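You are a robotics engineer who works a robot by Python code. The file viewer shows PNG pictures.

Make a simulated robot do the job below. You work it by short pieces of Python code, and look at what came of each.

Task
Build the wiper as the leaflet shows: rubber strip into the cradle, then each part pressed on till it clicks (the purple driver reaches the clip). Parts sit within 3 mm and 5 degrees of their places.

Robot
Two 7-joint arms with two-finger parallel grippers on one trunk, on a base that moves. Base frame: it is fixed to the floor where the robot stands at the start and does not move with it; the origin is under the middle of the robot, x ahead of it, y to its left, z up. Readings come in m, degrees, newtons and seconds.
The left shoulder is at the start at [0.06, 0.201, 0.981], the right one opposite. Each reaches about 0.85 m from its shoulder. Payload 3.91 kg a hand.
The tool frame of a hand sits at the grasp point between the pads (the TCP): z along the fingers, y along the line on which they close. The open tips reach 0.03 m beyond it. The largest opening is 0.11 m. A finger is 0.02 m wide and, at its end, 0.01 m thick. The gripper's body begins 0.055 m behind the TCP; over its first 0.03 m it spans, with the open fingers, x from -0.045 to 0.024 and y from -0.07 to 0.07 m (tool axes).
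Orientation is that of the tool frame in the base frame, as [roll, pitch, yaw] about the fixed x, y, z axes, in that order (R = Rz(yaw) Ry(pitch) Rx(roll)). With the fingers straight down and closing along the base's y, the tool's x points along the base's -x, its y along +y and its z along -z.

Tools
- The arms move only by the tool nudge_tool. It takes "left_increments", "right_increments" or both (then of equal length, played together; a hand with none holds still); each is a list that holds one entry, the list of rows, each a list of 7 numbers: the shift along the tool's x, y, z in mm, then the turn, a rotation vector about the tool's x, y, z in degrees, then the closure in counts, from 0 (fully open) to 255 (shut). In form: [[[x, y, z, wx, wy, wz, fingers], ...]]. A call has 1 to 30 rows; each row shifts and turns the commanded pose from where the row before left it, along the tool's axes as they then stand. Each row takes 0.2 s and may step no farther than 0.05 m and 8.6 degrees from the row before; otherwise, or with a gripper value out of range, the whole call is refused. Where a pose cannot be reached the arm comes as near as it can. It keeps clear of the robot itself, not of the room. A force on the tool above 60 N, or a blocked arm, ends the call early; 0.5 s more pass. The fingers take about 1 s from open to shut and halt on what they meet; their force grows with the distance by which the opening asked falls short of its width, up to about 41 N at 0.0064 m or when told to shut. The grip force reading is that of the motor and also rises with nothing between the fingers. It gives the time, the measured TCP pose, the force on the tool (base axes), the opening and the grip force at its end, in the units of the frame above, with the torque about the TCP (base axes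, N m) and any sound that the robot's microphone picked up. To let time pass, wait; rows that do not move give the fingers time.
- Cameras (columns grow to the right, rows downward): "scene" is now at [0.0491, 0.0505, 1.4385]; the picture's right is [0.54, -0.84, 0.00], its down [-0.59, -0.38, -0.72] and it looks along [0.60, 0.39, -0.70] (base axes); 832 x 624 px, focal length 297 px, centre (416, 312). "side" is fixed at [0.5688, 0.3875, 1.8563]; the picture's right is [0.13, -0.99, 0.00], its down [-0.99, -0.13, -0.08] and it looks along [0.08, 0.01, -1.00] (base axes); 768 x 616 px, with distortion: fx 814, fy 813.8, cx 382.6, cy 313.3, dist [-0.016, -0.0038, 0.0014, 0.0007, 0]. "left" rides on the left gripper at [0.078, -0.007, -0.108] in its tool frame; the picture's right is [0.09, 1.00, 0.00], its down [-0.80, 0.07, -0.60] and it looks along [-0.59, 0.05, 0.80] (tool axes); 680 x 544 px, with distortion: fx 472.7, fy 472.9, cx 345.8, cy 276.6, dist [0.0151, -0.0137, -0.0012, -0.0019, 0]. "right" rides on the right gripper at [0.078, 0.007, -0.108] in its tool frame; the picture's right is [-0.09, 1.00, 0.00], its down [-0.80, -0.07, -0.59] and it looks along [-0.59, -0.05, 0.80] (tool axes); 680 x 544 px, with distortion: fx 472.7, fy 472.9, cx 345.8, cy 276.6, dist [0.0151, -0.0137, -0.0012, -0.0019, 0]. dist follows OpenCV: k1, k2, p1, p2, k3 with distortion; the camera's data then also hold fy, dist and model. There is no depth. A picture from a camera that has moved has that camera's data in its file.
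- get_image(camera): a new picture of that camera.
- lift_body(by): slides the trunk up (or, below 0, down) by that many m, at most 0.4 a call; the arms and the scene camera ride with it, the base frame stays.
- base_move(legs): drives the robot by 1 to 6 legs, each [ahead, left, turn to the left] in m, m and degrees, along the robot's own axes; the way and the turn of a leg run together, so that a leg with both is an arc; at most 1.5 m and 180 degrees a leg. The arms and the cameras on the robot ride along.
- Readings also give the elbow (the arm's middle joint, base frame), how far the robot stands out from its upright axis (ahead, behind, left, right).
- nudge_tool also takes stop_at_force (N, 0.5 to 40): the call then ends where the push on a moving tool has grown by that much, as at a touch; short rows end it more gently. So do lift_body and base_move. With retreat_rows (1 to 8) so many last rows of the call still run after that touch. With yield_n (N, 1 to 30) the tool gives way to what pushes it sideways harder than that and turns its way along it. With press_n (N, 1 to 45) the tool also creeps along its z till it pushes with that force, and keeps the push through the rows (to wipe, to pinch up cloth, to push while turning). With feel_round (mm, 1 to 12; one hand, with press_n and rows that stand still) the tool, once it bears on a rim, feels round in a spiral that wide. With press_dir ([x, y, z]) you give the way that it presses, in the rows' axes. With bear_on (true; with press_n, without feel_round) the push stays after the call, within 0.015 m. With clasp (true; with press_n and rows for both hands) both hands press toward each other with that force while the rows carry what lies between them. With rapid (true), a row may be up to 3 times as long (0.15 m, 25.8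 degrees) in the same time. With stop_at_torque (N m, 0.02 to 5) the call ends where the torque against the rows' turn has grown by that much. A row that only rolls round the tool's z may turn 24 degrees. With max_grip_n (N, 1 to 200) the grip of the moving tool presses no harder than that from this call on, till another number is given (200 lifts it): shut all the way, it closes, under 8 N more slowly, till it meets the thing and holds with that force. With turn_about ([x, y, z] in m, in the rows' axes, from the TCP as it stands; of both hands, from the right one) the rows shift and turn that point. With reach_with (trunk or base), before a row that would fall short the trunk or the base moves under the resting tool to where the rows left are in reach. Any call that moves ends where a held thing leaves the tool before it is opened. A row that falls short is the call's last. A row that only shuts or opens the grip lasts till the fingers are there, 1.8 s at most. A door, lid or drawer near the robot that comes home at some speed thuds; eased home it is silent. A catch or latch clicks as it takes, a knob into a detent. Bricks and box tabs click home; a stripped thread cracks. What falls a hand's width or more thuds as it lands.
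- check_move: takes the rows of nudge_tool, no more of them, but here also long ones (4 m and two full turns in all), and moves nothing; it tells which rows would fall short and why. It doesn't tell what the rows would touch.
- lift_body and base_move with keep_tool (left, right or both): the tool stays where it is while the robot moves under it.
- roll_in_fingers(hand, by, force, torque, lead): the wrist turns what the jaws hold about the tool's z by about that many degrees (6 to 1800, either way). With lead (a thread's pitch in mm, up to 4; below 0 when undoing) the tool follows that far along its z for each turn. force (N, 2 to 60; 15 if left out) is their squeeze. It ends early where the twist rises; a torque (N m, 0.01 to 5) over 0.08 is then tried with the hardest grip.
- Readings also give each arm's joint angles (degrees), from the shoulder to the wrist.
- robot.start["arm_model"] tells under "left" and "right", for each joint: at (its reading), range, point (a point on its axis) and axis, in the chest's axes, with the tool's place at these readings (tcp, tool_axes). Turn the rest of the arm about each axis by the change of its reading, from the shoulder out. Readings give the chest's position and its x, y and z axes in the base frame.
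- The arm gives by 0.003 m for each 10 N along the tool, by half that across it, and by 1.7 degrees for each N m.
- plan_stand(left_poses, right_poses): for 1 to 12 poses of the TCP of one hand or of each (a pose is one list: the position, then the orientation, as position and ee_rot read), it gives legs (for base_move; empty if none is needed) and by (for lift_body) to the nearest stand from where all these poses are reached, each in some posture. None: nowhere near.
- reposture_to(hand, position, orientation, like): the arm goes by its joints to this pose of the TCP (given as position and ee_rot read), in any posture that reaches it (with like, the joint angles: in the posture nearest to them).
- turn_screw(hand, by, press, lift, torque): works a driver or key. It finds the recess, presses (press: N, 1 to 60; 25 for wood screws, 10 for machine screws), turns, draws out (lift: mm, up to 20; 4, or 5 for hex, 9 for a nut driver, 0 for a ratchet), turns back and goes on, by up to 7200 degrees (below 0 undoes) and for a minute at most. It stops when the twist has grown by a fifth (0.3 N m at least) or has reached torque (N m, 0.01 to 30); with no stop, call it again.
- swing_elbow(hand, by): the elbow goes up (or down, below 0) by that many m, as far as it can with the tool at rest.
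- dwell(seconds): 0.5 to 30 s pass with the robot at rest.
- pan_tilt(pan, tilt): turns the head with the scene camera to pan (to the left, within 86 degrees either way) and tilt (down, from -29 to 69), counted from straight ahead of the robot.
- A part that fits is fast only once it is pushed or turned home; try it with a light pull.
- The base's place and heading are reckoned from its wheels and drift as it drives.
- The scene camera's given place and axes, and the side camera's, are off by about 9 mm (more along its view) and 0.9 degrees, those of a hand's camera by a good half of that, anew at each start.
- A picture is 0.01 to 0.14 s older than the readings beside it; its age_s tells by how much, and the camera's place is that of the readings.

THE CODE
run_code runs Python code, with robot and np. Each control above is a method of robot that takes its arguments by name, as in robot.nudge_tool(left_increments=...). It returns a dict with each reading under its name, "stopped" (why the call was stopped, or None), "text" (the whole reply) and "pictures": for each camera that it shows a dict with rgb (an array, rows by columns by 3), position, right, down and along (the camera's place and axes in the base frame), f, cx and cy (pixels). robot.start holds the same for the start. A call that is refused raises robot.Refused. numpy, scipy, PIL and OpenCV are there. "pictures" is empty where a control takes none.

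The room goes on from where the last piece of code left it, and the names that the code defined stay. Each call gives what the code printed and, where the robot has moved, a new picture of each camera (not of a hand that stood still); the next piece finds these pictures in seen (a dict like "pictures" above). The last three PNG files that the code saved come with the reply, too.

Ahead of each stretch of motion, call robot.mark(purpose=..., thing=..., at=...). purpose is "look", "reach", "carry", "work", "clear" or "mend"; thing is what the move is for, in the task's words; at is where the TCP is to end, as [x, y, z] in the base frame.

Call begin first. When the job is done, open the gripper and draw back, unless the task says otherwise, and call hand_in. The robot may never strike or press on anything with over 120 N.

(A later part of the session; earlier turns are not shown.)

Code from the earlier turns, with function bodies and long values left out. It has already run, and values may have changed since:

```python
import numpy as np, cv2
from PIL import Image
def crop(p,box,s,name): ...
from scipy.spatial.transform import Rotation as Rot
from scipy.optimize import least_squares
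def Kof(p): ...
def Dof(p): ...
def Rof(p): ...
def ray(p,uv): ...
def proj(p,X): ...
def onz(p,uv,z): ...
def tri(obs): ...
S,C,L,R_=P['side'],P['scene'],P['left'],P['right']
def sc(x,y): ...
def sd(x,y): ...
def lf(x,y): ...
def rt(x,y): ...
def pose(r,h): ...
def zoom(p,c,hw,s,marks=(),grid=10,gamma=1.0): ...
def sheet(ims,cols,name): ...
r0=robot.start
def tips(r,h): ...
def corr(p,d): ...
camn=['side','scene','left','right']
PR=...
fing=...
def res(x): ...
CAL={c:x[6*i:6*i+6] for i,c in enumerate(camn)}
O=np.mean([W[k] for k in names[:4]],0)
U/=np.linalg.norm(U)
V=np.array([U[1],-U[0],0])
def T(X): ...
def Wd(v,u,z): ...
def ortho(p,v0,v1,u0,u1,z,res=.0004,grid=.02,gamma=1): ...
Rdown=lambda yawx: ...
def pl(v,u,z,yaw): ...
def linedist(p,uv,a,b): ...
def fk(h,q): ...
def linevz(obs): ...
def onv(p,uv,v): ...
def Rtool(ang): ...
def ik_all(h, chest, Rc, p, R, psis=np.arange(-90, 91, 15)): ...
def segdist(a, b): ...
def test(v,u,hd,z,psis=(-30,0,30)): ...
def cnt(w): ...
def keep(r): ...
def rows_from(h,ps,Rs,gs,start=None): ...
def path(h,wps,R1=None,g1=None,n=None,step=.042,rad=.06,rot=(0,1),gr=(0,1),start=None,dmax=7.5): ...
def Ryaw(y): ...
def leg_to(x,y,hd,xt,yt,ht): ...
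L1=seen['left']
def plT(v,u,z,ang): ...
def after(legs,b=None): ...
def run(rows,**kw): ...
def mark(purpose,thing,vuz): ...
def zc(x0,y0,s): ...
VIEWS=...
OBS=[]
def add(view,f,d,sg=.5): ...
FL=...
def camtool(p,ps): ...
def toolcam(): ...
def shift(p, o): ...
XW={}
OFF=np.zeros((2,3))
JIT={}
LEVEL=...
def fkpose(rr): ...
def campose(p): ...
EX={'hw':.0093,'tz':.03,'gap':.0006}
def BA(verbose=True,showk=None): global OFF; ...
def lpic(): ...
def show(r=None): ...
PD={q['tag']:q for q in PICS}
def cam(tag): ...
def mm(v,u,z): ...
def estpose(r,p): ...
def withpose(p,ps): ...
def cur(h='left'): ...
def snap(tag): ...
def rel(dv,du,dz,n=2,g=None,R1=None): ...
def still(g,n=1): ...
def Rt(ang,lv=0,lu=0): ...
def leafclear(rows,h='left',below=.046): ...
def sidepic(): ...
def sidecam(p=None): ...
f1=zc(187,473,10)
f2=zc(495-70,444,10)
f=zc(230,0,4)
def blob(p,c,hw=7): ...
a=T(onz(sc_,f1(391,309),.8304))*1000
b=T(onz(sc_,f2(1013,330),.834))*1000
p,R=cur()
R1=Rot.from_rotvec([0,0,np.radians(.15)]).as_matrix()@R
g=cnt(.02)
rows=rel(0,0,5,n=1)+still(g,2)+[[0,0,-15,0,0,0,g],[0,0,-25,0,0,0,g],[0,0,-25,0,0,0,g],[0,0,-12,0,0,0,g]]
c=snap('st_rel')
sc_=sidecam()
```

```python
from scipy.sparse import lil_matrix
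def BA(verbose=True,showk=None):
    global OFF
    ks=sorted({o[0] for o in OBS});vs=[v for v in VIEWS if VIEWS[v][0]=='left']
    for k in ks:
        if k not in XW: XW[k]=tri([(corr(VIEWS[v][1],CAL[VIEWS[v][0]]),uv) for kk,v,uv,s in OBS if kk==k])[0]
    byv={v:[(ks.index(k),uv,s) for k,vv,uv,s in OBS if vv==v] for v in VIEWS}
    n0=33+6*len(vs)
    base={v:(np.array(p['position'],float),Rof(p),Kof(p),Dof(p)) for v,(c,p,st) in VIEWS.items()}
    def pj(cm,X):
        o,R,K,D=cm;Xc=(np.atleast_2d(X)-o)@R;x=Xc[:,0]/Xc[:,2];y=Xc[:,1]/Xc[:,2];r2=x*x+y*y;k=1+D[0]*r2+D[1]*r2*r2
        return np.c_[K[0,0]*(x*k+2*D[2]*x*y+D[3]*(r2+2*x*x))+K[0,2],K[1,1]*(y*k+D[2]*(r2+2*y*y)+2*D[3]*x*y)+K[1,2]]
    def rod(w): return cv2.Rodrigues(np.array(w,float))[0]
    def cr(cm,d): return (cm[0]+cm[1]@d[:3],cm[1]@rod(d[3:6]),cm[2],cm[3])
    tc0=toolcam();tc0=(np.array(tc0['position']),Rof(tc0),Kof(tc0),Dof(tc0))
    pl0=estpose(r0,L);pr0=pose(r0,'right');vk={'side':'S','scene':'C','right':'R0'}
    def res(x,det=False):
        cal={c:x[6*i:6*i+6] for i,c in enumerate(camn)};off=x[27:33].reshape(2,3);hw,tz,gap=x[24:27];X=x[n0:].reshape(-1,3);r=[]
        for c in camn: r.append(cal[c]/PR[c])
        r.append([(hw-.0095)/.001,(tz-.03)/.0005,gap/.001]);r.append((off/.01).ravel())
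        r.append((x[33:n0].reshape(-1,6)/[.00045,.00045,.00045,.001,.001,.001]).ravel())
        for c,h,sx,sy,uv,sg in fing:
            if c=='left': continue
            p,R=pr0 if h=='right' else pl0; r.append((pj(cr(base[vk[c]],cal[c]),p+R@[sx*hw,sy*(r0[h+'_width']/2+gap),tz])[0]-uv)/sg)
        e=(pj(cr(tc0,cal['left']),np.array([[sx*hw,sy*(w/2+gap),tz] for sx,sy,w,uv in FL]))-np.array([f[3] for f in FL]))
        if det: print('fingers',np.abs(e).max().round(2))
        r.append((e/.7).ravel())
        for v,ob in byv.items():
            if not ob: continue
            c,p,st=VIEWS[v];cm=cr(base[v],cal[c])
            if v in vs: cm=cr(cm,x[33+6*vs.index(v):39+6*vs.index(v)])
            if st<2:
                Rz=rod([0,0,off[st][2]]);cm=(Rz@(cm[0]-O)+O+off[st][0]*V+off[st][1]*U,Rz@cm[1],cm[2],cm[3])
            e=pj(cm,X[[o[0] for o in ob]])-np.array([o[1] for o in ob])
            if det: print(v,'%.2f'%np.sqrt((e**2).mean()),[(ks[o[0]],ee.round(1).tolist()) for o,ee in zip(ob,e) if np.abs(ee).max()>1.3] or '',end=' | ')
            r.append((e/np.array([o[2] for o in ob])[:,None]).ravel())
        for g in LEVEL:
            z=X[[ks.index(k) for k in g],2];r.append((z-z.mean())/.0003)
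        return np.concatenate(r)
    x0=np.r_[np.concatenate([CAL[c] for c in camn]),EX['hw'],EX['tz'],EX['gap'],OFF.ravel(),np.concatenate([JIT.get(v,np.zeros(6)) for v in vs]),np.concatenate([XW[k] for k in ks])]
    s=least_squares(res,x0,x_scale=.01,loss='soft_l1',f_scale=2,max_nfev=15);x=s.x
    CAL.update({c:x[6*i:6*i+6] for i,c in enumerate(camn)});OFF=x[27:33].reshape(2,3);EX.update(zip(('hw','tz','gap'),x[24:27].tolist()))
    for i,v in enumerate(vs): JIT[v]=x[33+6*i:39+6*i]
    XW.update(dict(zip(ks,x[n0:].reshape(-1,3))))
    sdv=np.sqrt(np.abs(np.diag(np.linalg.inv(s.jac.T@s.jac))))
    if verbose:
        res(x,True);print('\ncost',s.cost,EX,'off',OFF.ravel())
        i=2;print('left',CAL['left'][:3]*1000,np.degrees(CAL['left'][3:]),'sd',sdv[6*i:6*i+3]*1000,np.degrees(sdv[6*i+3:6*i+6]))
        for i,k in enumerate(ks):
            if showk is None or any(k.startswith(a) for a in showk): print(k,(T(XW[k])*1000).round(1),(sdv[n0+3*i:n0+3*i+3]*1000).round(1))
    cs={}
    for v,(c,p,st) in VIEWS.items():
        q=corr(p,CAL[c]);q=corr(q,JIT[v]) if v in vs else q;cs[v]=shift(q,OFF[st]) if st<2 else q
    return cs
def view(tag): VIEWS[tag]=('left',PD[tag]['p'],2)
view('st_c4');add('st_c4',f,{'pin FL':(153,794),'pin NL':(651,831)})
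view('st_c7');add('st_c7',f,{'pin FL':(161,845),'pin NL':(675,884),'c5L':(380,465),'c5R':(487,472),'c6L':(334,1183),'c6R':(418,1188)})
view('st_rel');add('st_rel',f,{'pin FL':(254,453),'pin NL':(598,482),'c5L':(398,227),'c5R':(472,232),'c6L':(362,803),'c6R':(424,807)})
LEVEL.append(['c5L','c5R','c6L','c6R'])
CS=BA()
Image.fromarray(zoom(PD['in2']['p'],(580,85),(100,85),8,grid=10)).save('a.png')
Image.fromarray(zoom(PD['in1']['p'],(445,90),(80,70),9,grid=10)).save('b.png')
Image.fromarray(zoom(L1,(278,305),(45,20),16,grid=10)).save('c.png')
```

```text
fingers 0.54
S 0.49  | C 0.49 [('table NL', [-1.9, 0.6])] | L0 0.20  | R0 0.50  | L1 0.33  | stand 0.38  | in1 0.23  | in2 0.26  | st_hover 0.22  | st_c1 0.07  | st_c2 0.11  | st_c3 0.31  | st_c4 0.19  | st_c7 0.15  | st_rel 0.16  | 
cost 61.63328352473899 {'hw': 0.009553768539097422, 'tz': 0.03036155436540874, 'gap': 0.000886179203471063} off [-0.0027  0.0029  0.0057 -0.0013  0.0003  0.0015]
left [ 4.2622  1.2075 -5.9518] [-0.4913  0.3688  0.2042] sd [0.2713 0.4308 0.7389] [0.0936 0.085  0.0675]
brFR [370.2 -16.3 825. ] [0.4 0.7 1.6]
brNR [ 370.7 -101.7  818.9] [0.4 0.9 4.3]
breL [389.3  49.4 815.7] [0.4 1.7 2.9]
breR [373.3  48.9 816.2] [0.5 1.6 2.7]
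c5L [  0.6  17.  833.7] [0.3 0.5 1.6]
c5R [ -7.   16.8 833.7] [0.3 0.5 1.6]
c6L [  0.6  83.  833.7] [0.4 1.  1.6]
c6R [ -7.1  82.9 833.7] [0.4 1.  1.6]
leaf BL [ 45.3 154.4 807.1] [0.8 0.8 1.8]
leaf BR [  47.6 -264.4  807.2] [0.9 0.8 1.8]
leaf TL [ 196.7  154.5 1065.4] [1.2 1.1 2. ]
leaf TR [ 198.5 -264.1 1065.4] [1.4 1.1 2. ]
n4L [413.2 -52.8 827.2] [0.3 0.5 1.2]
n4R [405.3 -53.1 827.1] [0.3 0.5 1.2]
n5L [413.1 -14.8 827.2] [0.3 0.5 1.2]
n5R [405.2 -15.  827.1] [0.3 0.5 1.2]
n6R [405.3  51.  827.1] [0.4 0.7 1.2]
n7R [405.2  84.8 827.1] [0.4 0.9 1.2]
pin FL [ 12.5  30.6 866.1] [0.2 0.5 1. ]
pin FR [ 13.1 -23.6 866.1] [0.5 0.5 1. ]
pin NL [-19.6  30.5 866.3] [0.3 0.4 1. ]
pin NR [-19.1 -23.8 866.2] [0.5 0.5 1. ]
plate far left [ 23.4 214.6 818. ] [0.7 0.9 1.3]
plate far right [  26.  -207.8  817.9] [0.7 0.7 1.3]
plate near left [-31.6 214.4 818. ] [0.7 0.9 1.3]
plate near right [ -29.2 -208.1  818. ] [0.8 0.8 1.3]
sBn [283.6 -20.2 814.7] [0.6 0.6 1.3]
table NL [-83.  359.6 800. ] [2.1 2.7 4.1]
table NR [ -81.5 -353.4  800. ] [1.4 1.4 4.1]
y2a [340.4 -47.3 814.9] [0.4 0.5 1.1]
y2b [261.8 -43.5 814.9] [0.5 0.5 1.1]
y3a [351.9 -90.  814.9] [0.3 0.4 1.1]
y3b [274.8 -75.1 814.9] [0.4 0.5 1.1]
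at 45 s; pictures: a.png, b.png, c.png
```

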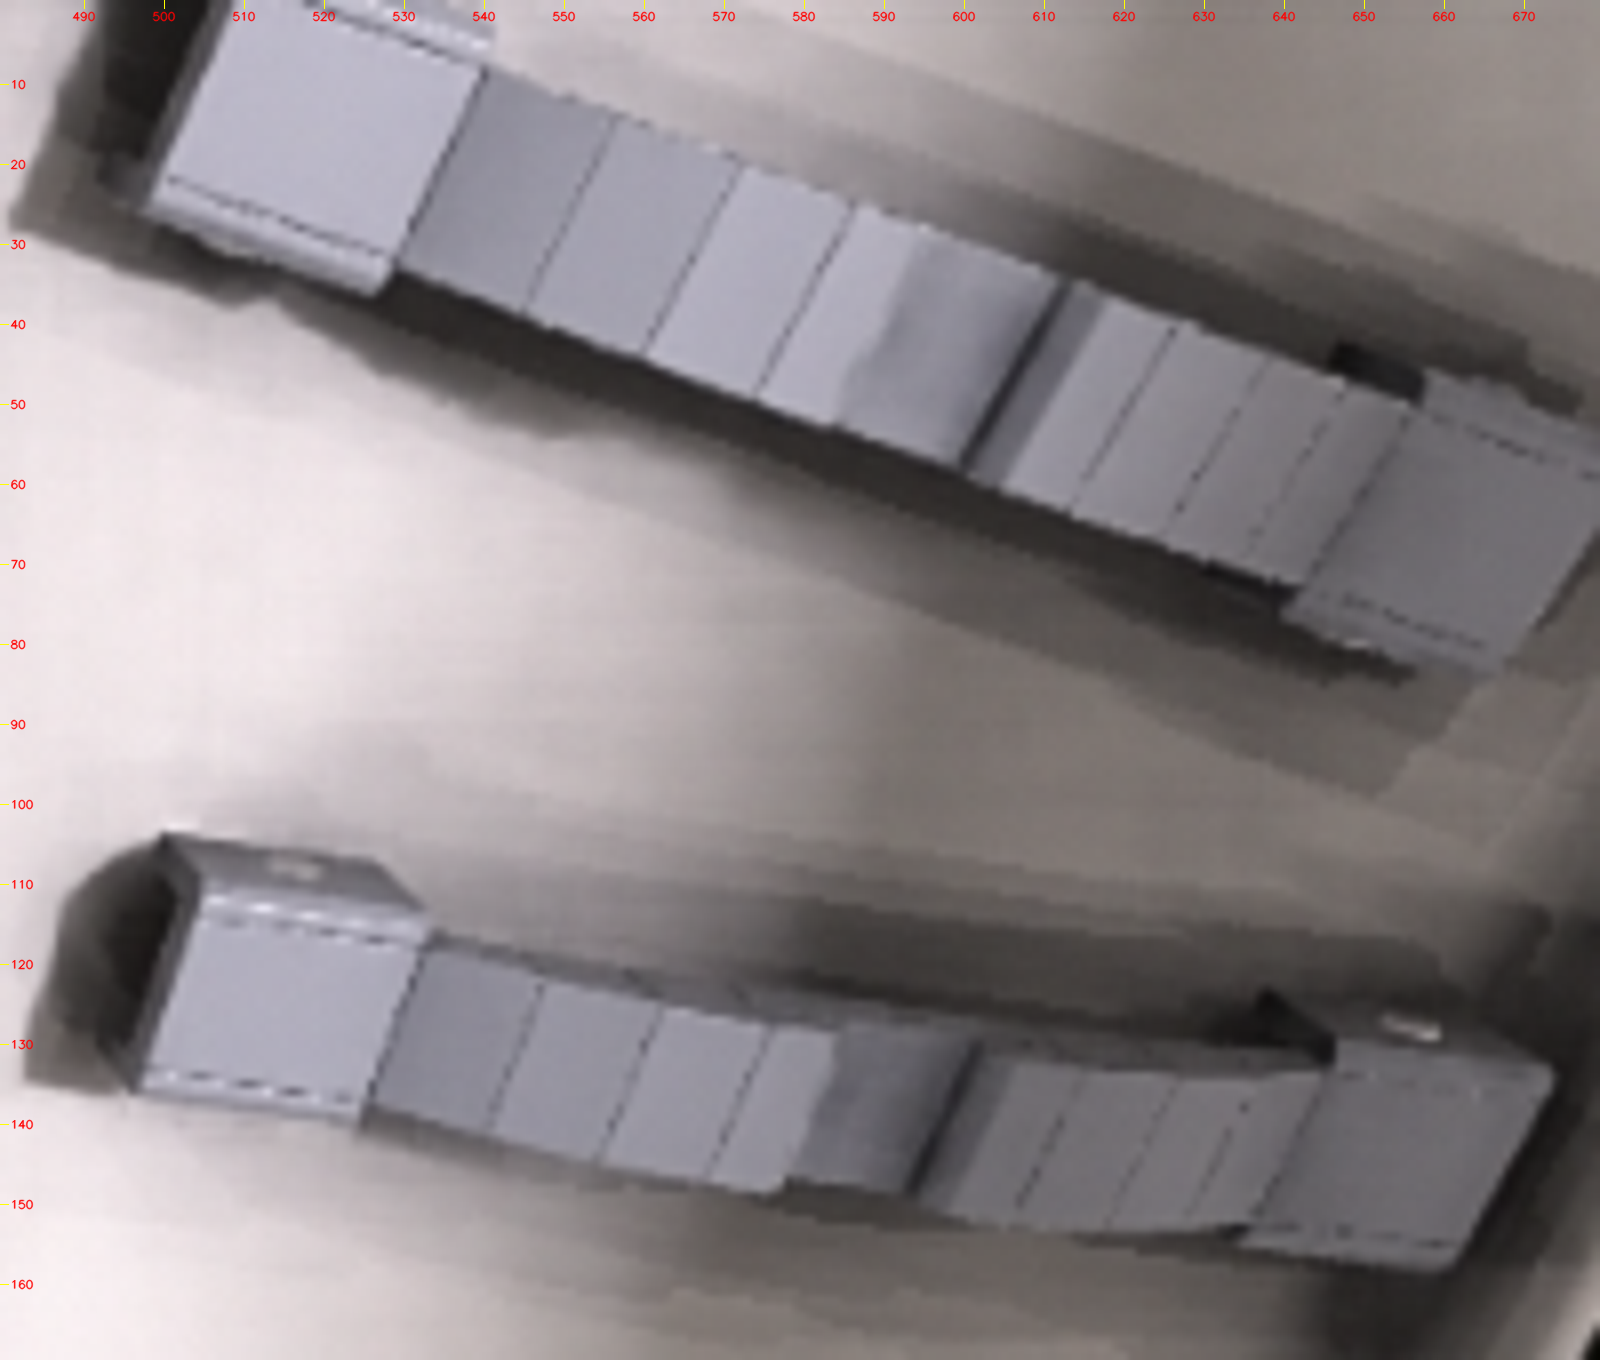

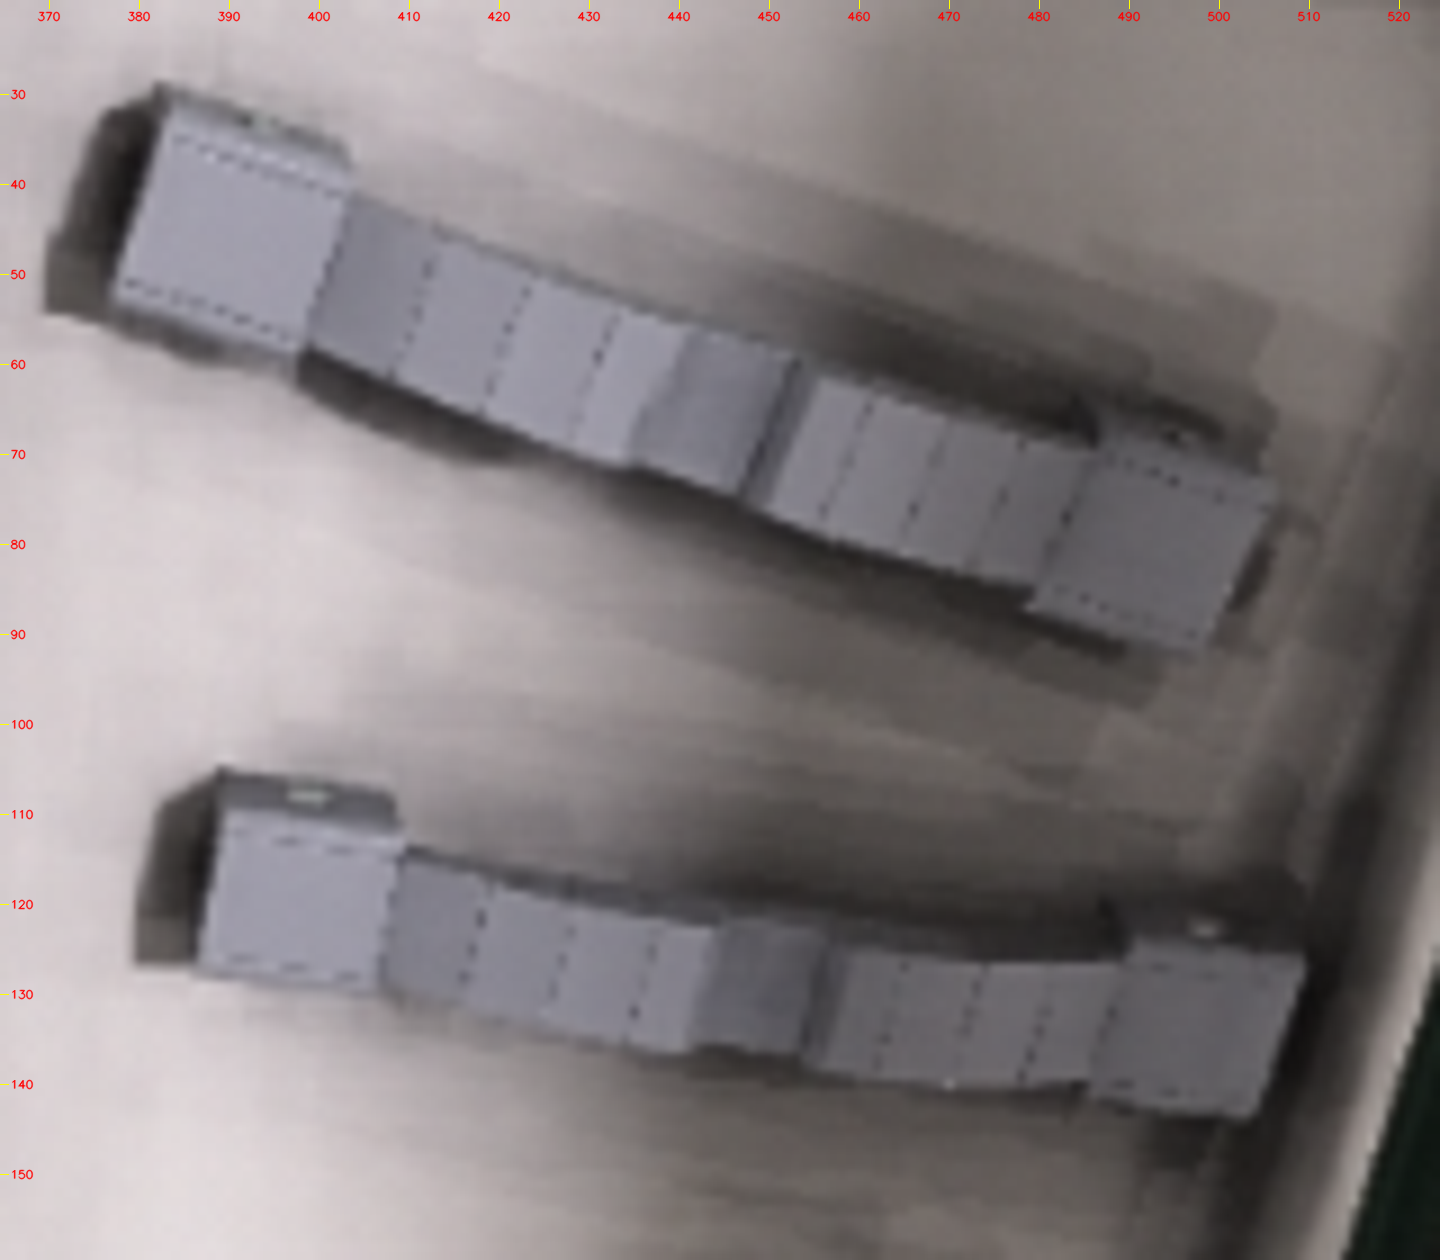

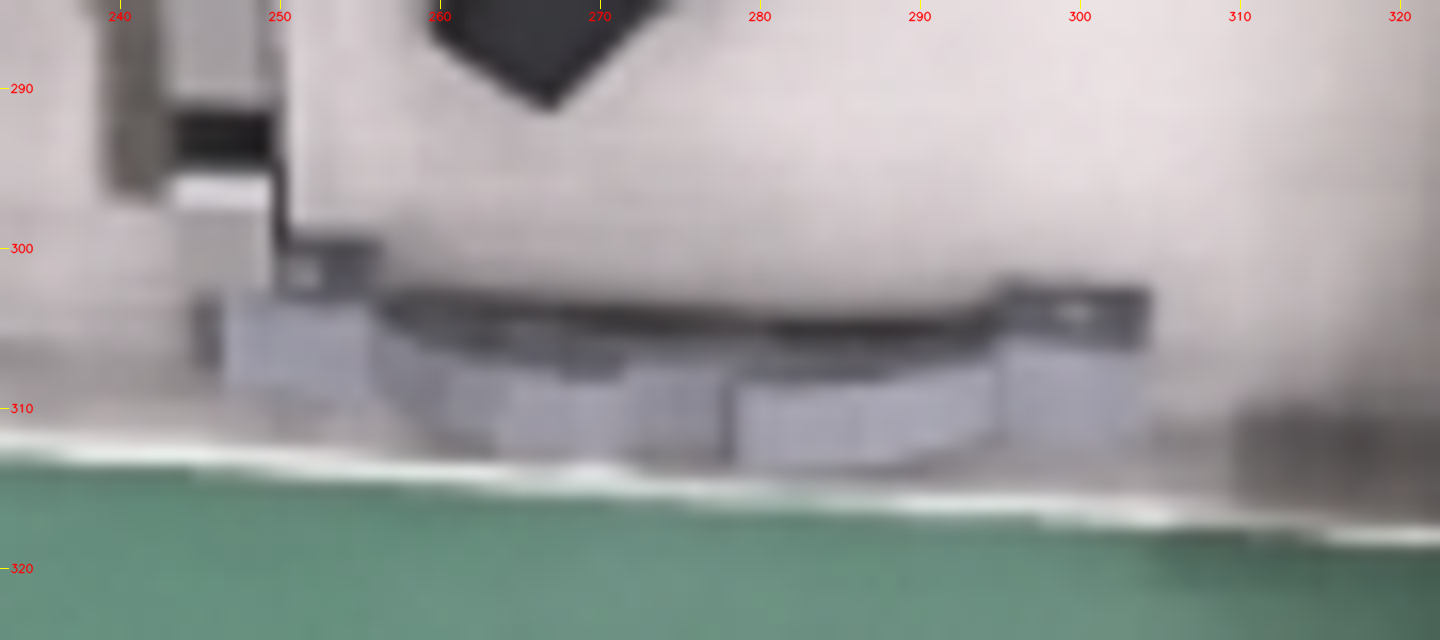

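```python
fa=zc(480,0,8);fb=zc(365,20,9)
for k,a,b in[('arch far',(778,1190),(693,1053)),('arch near',(833,1030),(717,926)),('claw top near',(203,895),(222,810)),('claw top far',(133,1090),(196,974)),('claw bottom near',(163,832),(220,767)),('-v near',(1555,1072),(1306,955)),('-v far',(1452,1272),(1251,1118)),('notch floor far',(912,1196),(803,1055)),('y3 -v far',(1492,678),(1196,655)),('y3 +v far',(145,210),(112,300))]:
    X,e=tri([(CS['in2'],fa(*a)),(CS['in1'],fb(*b))]);print(k,(T(X)*1000).round(1),e)
sheet([zoom(L1,(520,50),(100,50),6,grid=10,gamma=1.3),zoom(L1,(460,265),(100,50),6,grid=10,gamma=1.3)],1,'a.png')
sheet([zoom(PD['stand']['p'],(430,215),(100,50),6,grid=10,gamma=1.3),zoom(PD['in1']['p'],(580,305),(100,50),6,grid=10,gamma=1.3)],1,'b.png')
Image.fromarray(zoom(seen['scene'],(440,350),(90,60),8,grid=10)).save('c.png')
```

```text
arch far [304.8 -46.3 819.3] [[0.0, -0.1], [-0.0, 0.1]]
arch near [304.9 -55.1 818.7] [[0.0, -0.3], [-0.0, 0.2]]
claw top near [340.2 -58.9 816.2] [[0.1, -0.9], [-0.0, 0.6]]
claw top far [340.1 -47.1 814.1] [[-0.0, 0.1], [0.0, -0.1]]
claw bottom near [339.4 -58.8 805.5] [[0.0, -0.3], [0.0, 0.2]]
-v near [261.5 -55.1 814.8] [[0.2, -0.8], [-0.1, 0.6]]
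-v far [262.3 -43.6 815.8] [[0.1, -0.4], [-0.1, 0.3]]
notch floor far [296.6 -46.3 818.4] [[0.1, -0.4], [-0.0, 0.3]]
y3 -v far [275.2 -74.8 814.7] [[0.1, -0.4], [-0.0, 0.3]]
y3 +v far [351.8 -90.2 814.4] [[-0.1, -0.6], [0.1, 0.4]]
at 45 s; pictures: a.png, b.png, c.png
```

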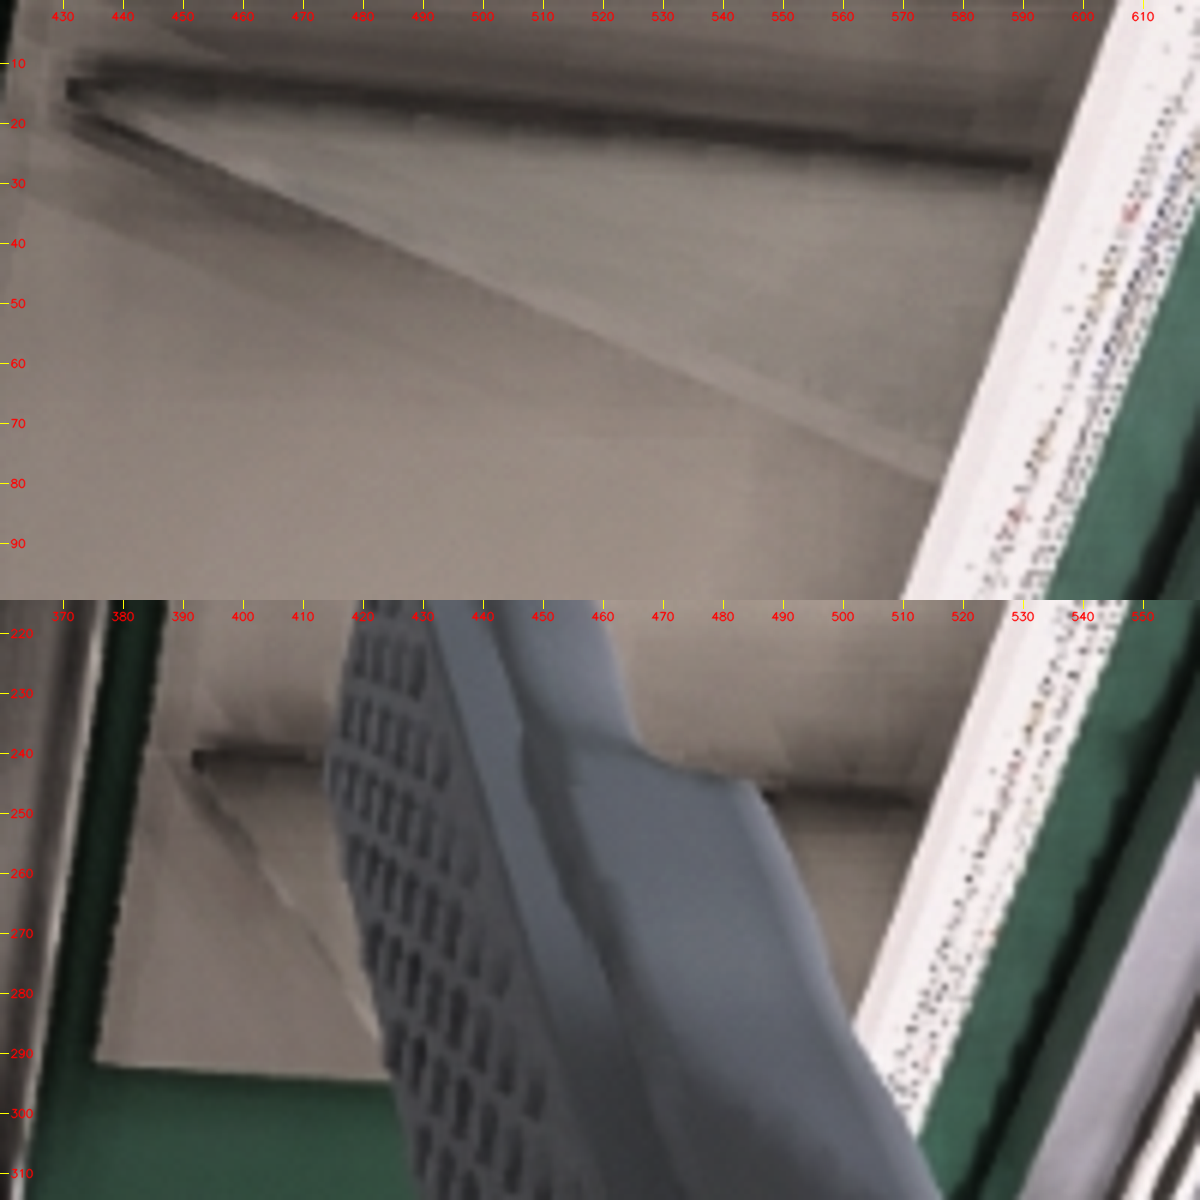

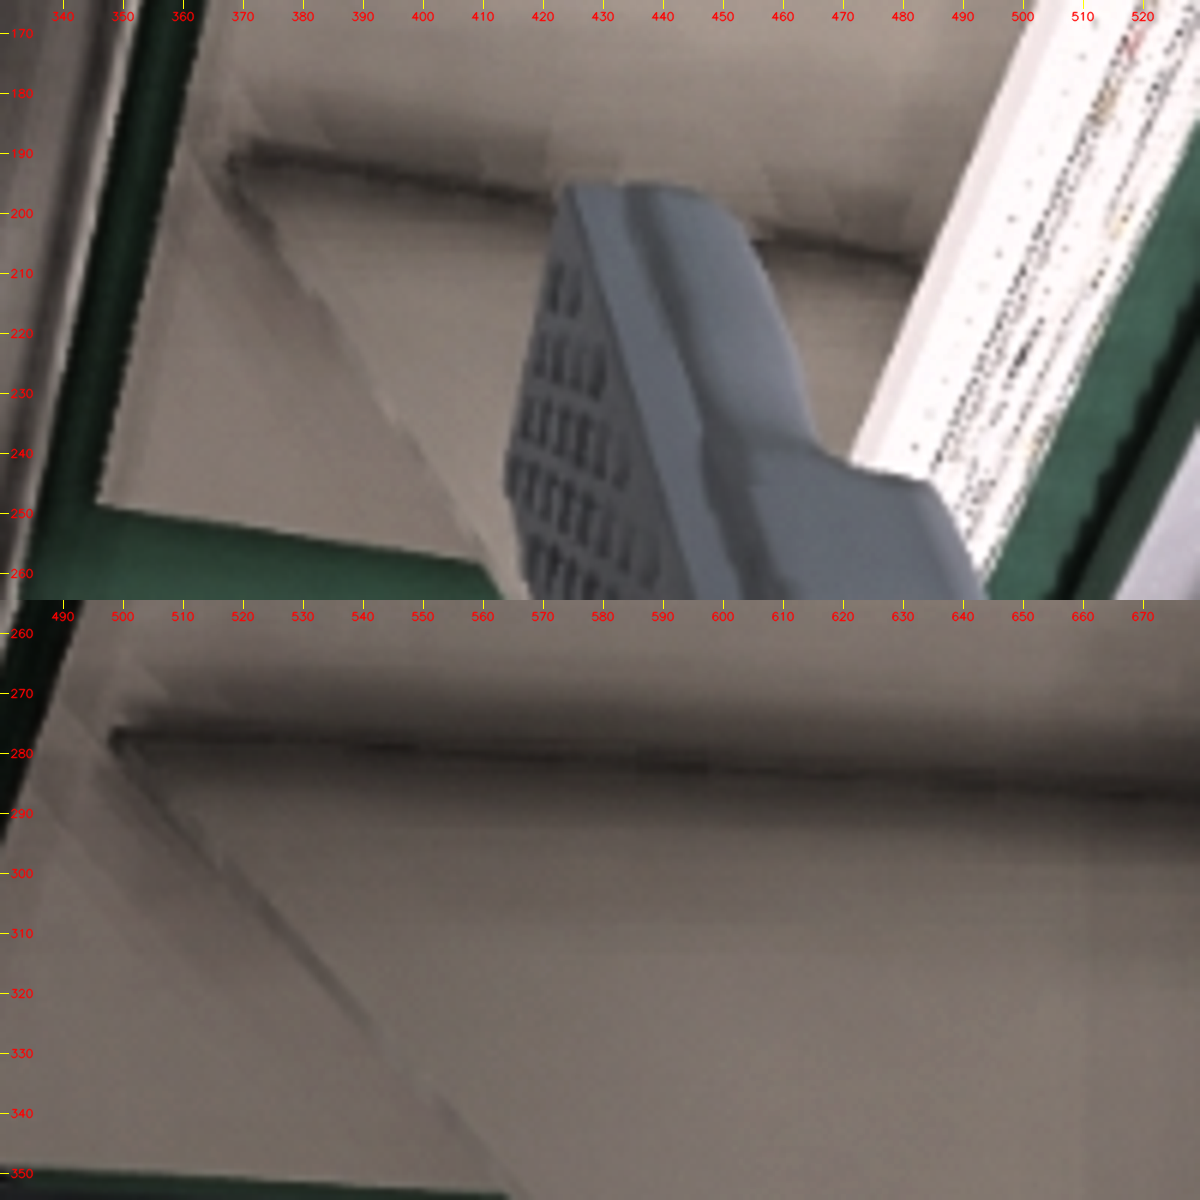

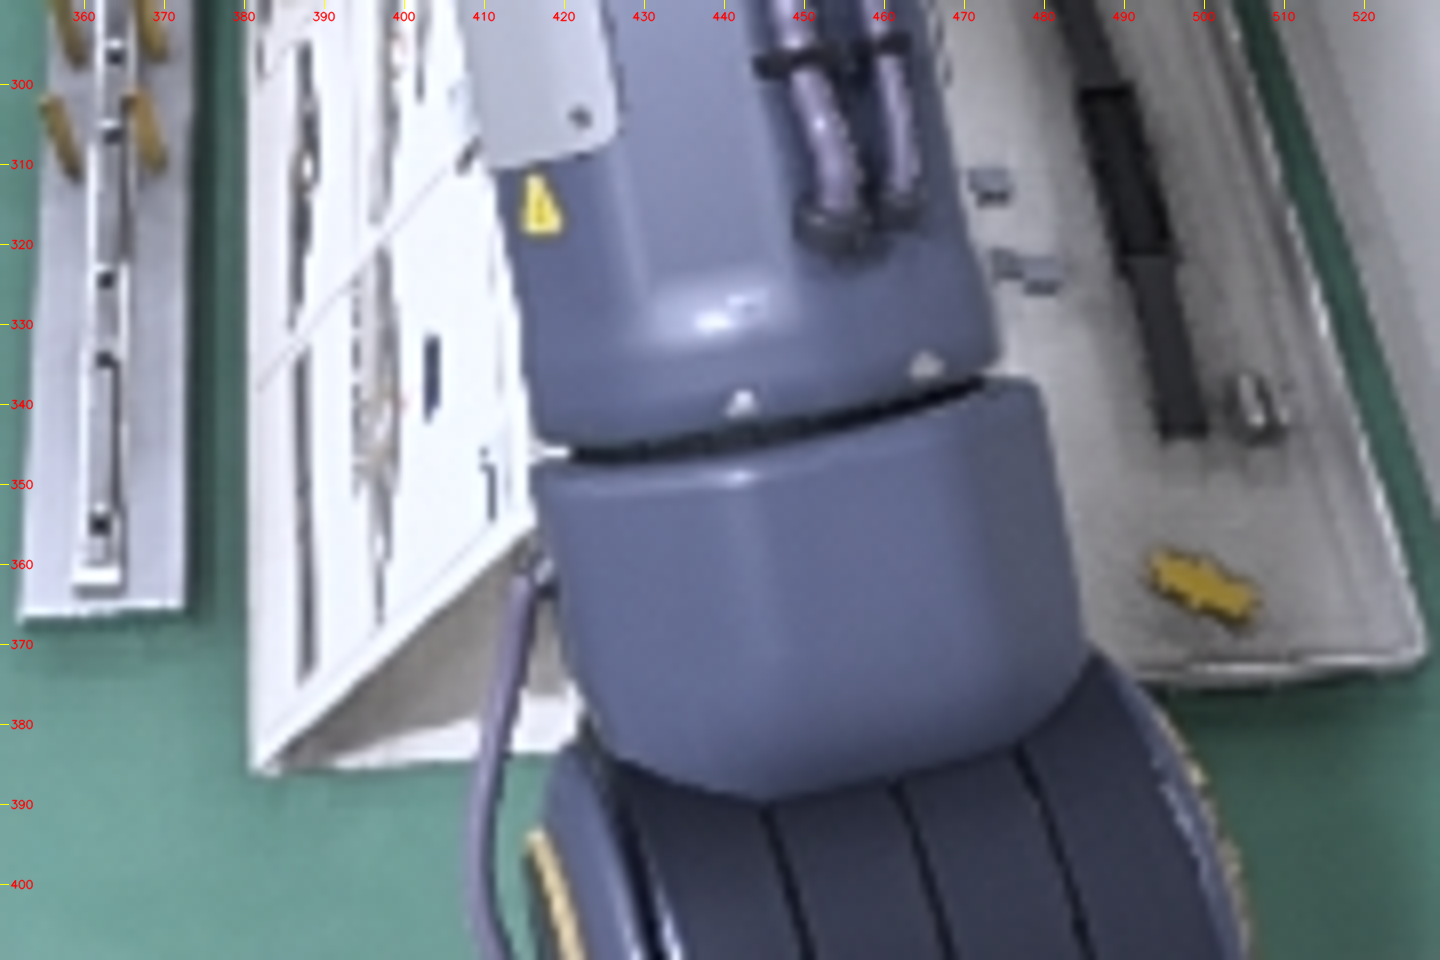

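```python
def onu(p,uv,u):
    o,d=ray(p,uv);return T(o+d*(u-T(o)[1])/(d@U))
g1=zc(420,0,6)
a=T(onz(CS['L1'],g1(68,90),.803));print(a,onu(CS['L1'],g1(930,462),a[1]))
g2=zc(480,255-100,6);a=T(onz(CS['in1'],g2(112,737),.803));print(a,onu(CS['in1'],g2(520,1195),a[1]))
def over_to_tray(v,u,z,ang,w,zo=1138,R1=None,step=.044):
    p=T(cur()[0])*1000
    wp=[mm(95,p[1]+(u-p[1])*.3,zo),mm(max(min(v,330),290),p[1]+(u-p[1])*.85,zo),mm(v,u,z)]
    if p[2]<905: wp=[mm(p[0],p[1],915)]+wp
    return path('left',wp,Rt(ang) if R1 is None else R1,cnt(w),rad=.08,step=step,rot=(.12,.8),gr=(0.1,.7))
mark('reach','first small yoke',(.301,-.051,.844))
rows=over_to_tray(301,-51.2,872,-2.7,.02)
print(len(rows),leafclear(rows,below=.03),robot.check_move(left_increments=[rows])['text'])
r=run(rows);c=snap('y2_h')
Image.fromarray(zoom(c,(340,170),(130,170),4,grid=20,gamma=1)).save('a.png')
Image.fromarray(ortho(c,.25,.36,-.1,-.01,.815,res=.000125,grid=.005)).save('b.png')
```

```text
[ 0.2298 -0.1788  0.803 ] [ 0.1695 -0.1788  0.9985]
[0.2281 0.0732 0.803 ] [0.203  0.0732 0.8874]
20 0.044 every row is in reach
t 49.2 vuz [300.9  -50.68 872.76] ang -2.50 lean 0.03 -0.01 F [-0.1 -0.2 -0.1] M [ 0.01 -0.02 -0.03] w 0.0197 gf 0.1 elb [ 0.268 -0.198  1.353] q [55, 28, -18, 105, 3, 29, 100] cz 1.1182 stopped None
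at 49 s; pictures: scene, left, side, a.png, b.png
```

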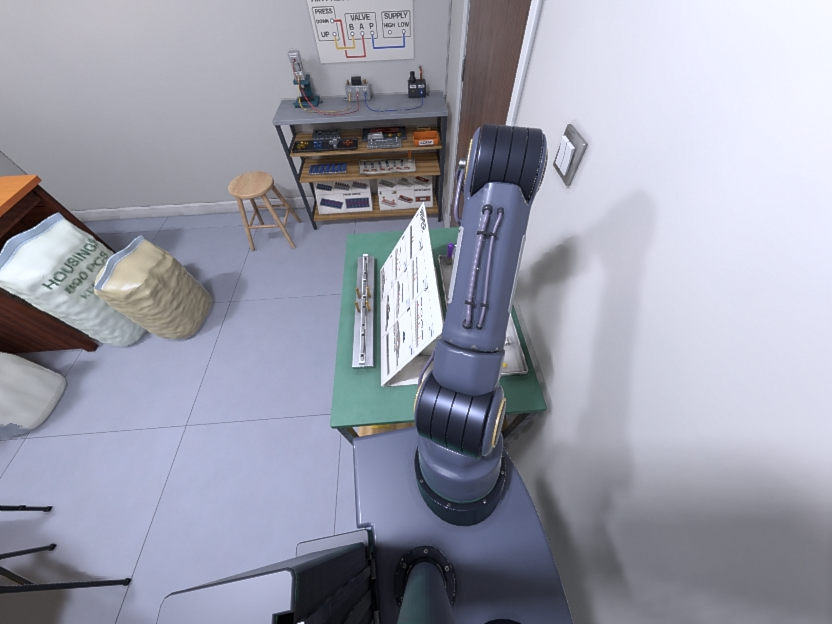

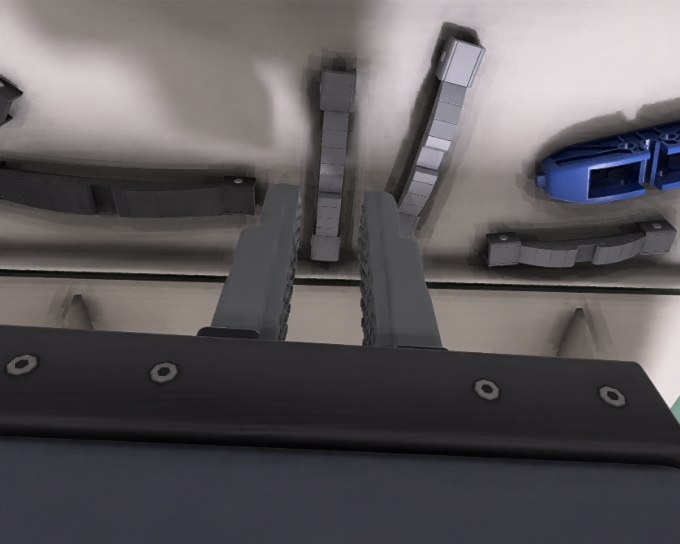

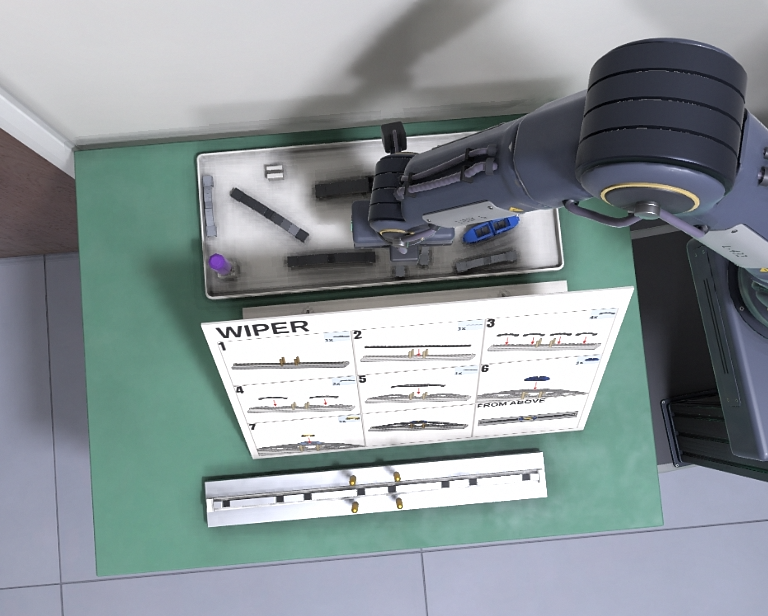

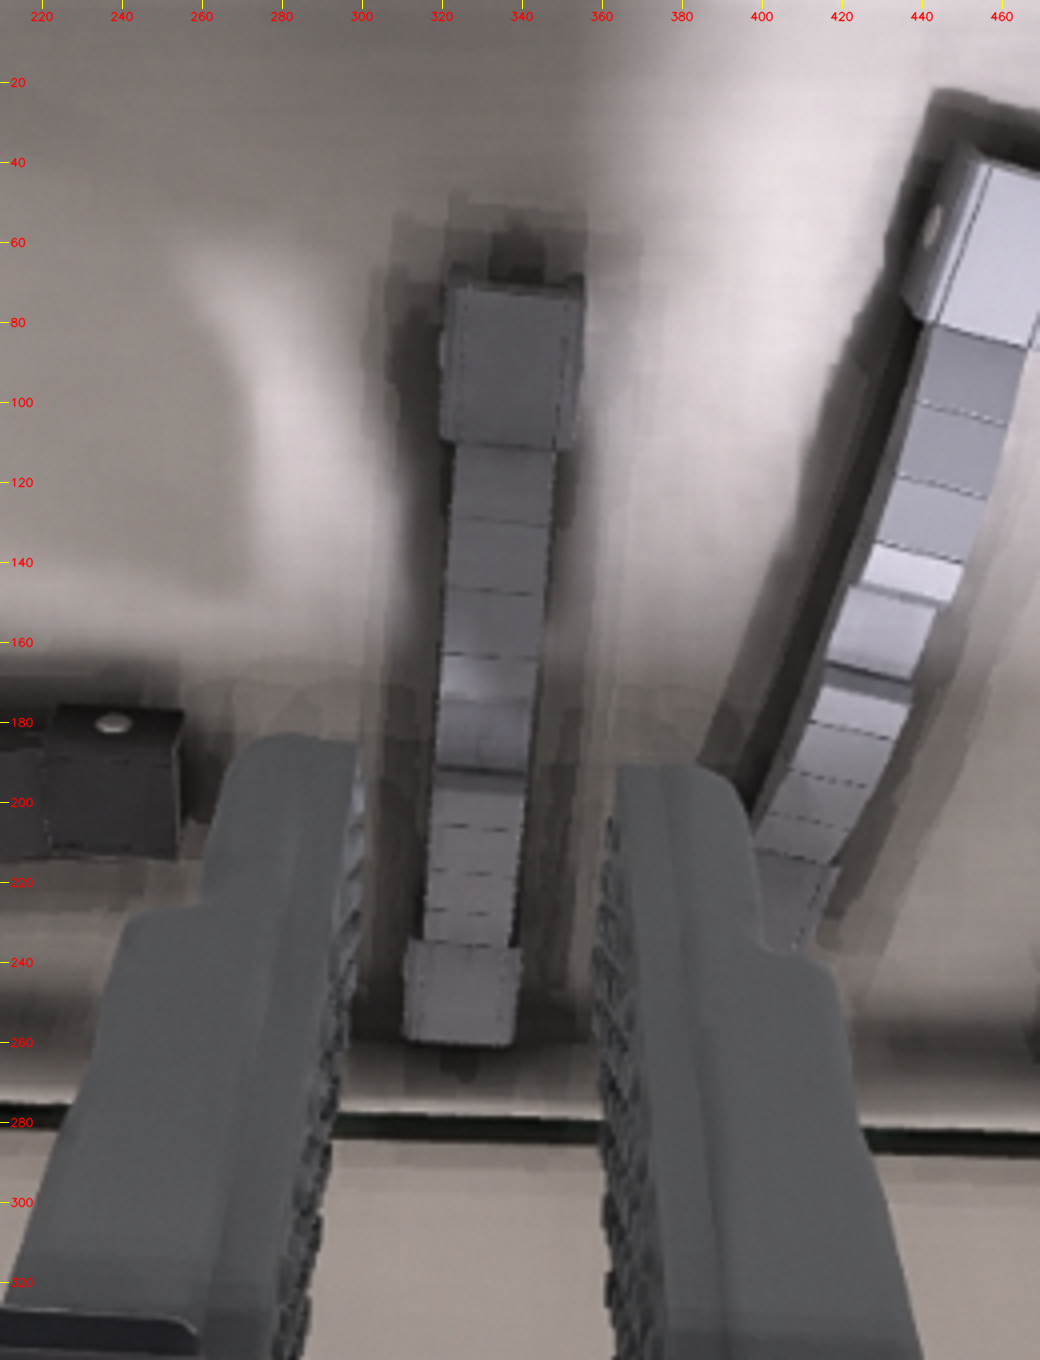

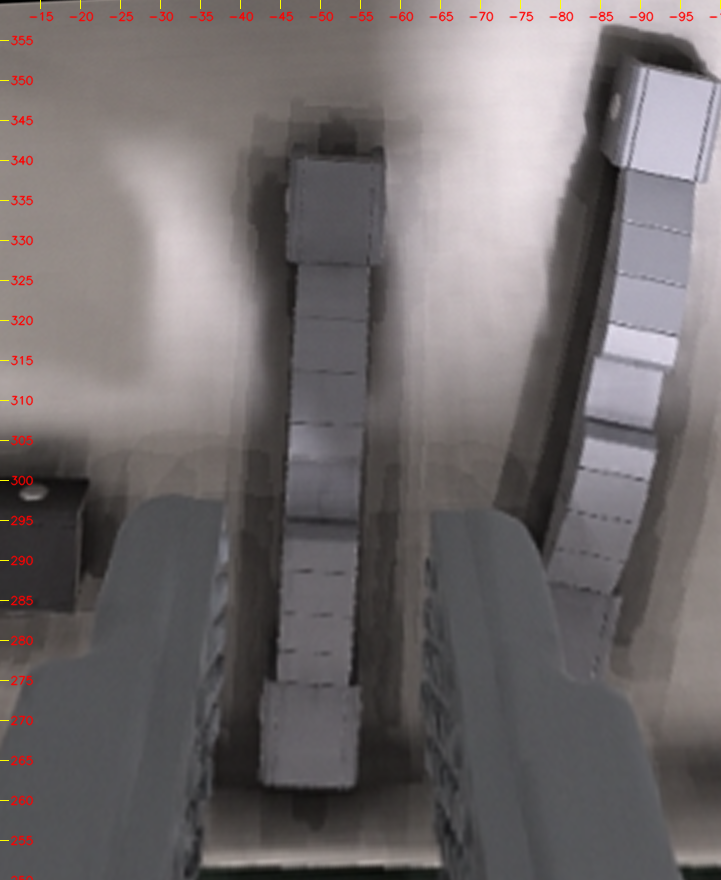

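```python
def goto(v,u,z,R1=None,g=None,n=None,step=.012,**kw):
    return run(path('left',[mm(v,u,z)],R1,g,n=n,step=step),**kw)
r=goto(301.0,-50.4,844.2,Rt(-2.6),n=4)
c=snap('y2_pre')
r=run(still(255));c=snap('y2_grip')
sheet([zoom(PD['y2_pre']['p'],(340,190),(70,130),5,grid=20,gamma=.8),zoom(c,(340,190),(70,130),5,grid=20,gamma=.8)],2,'a.png')
Image.fromarray(zoom(PD['y2_h']['p'],(570,200),(110,110),7,grid=20,gamma=.7)).save('b.png')
```

```text
t 51.0 vuz [301.61 -51.06 842.56] ang -2.50 lean 0.03 0.04 F [0.6 0.1 1. ] M [ 0.01  0.01 -0.04] w 0.0197 gf 0.0 elb [ 0.278 -0.178  1.332] q [57, 33, -16, 104, 4, 25, 99] cz 1.1182 stopped None
t 52.0 vuz [301.18 -50.58 842.43] ang -2.50 lean 0.01 0.03 F [-0.3  0.7  1.2] M [-0.01  0.   -0.02] w 0.0083 gf 40.2 elb [ 0.275 -0.179  1.33 ] q [57, 33, -16, 104, 4, 25, 99] cz 1.1182 stopped None
at 52 s; pictures: scene, left, side, a.png, b.png
```

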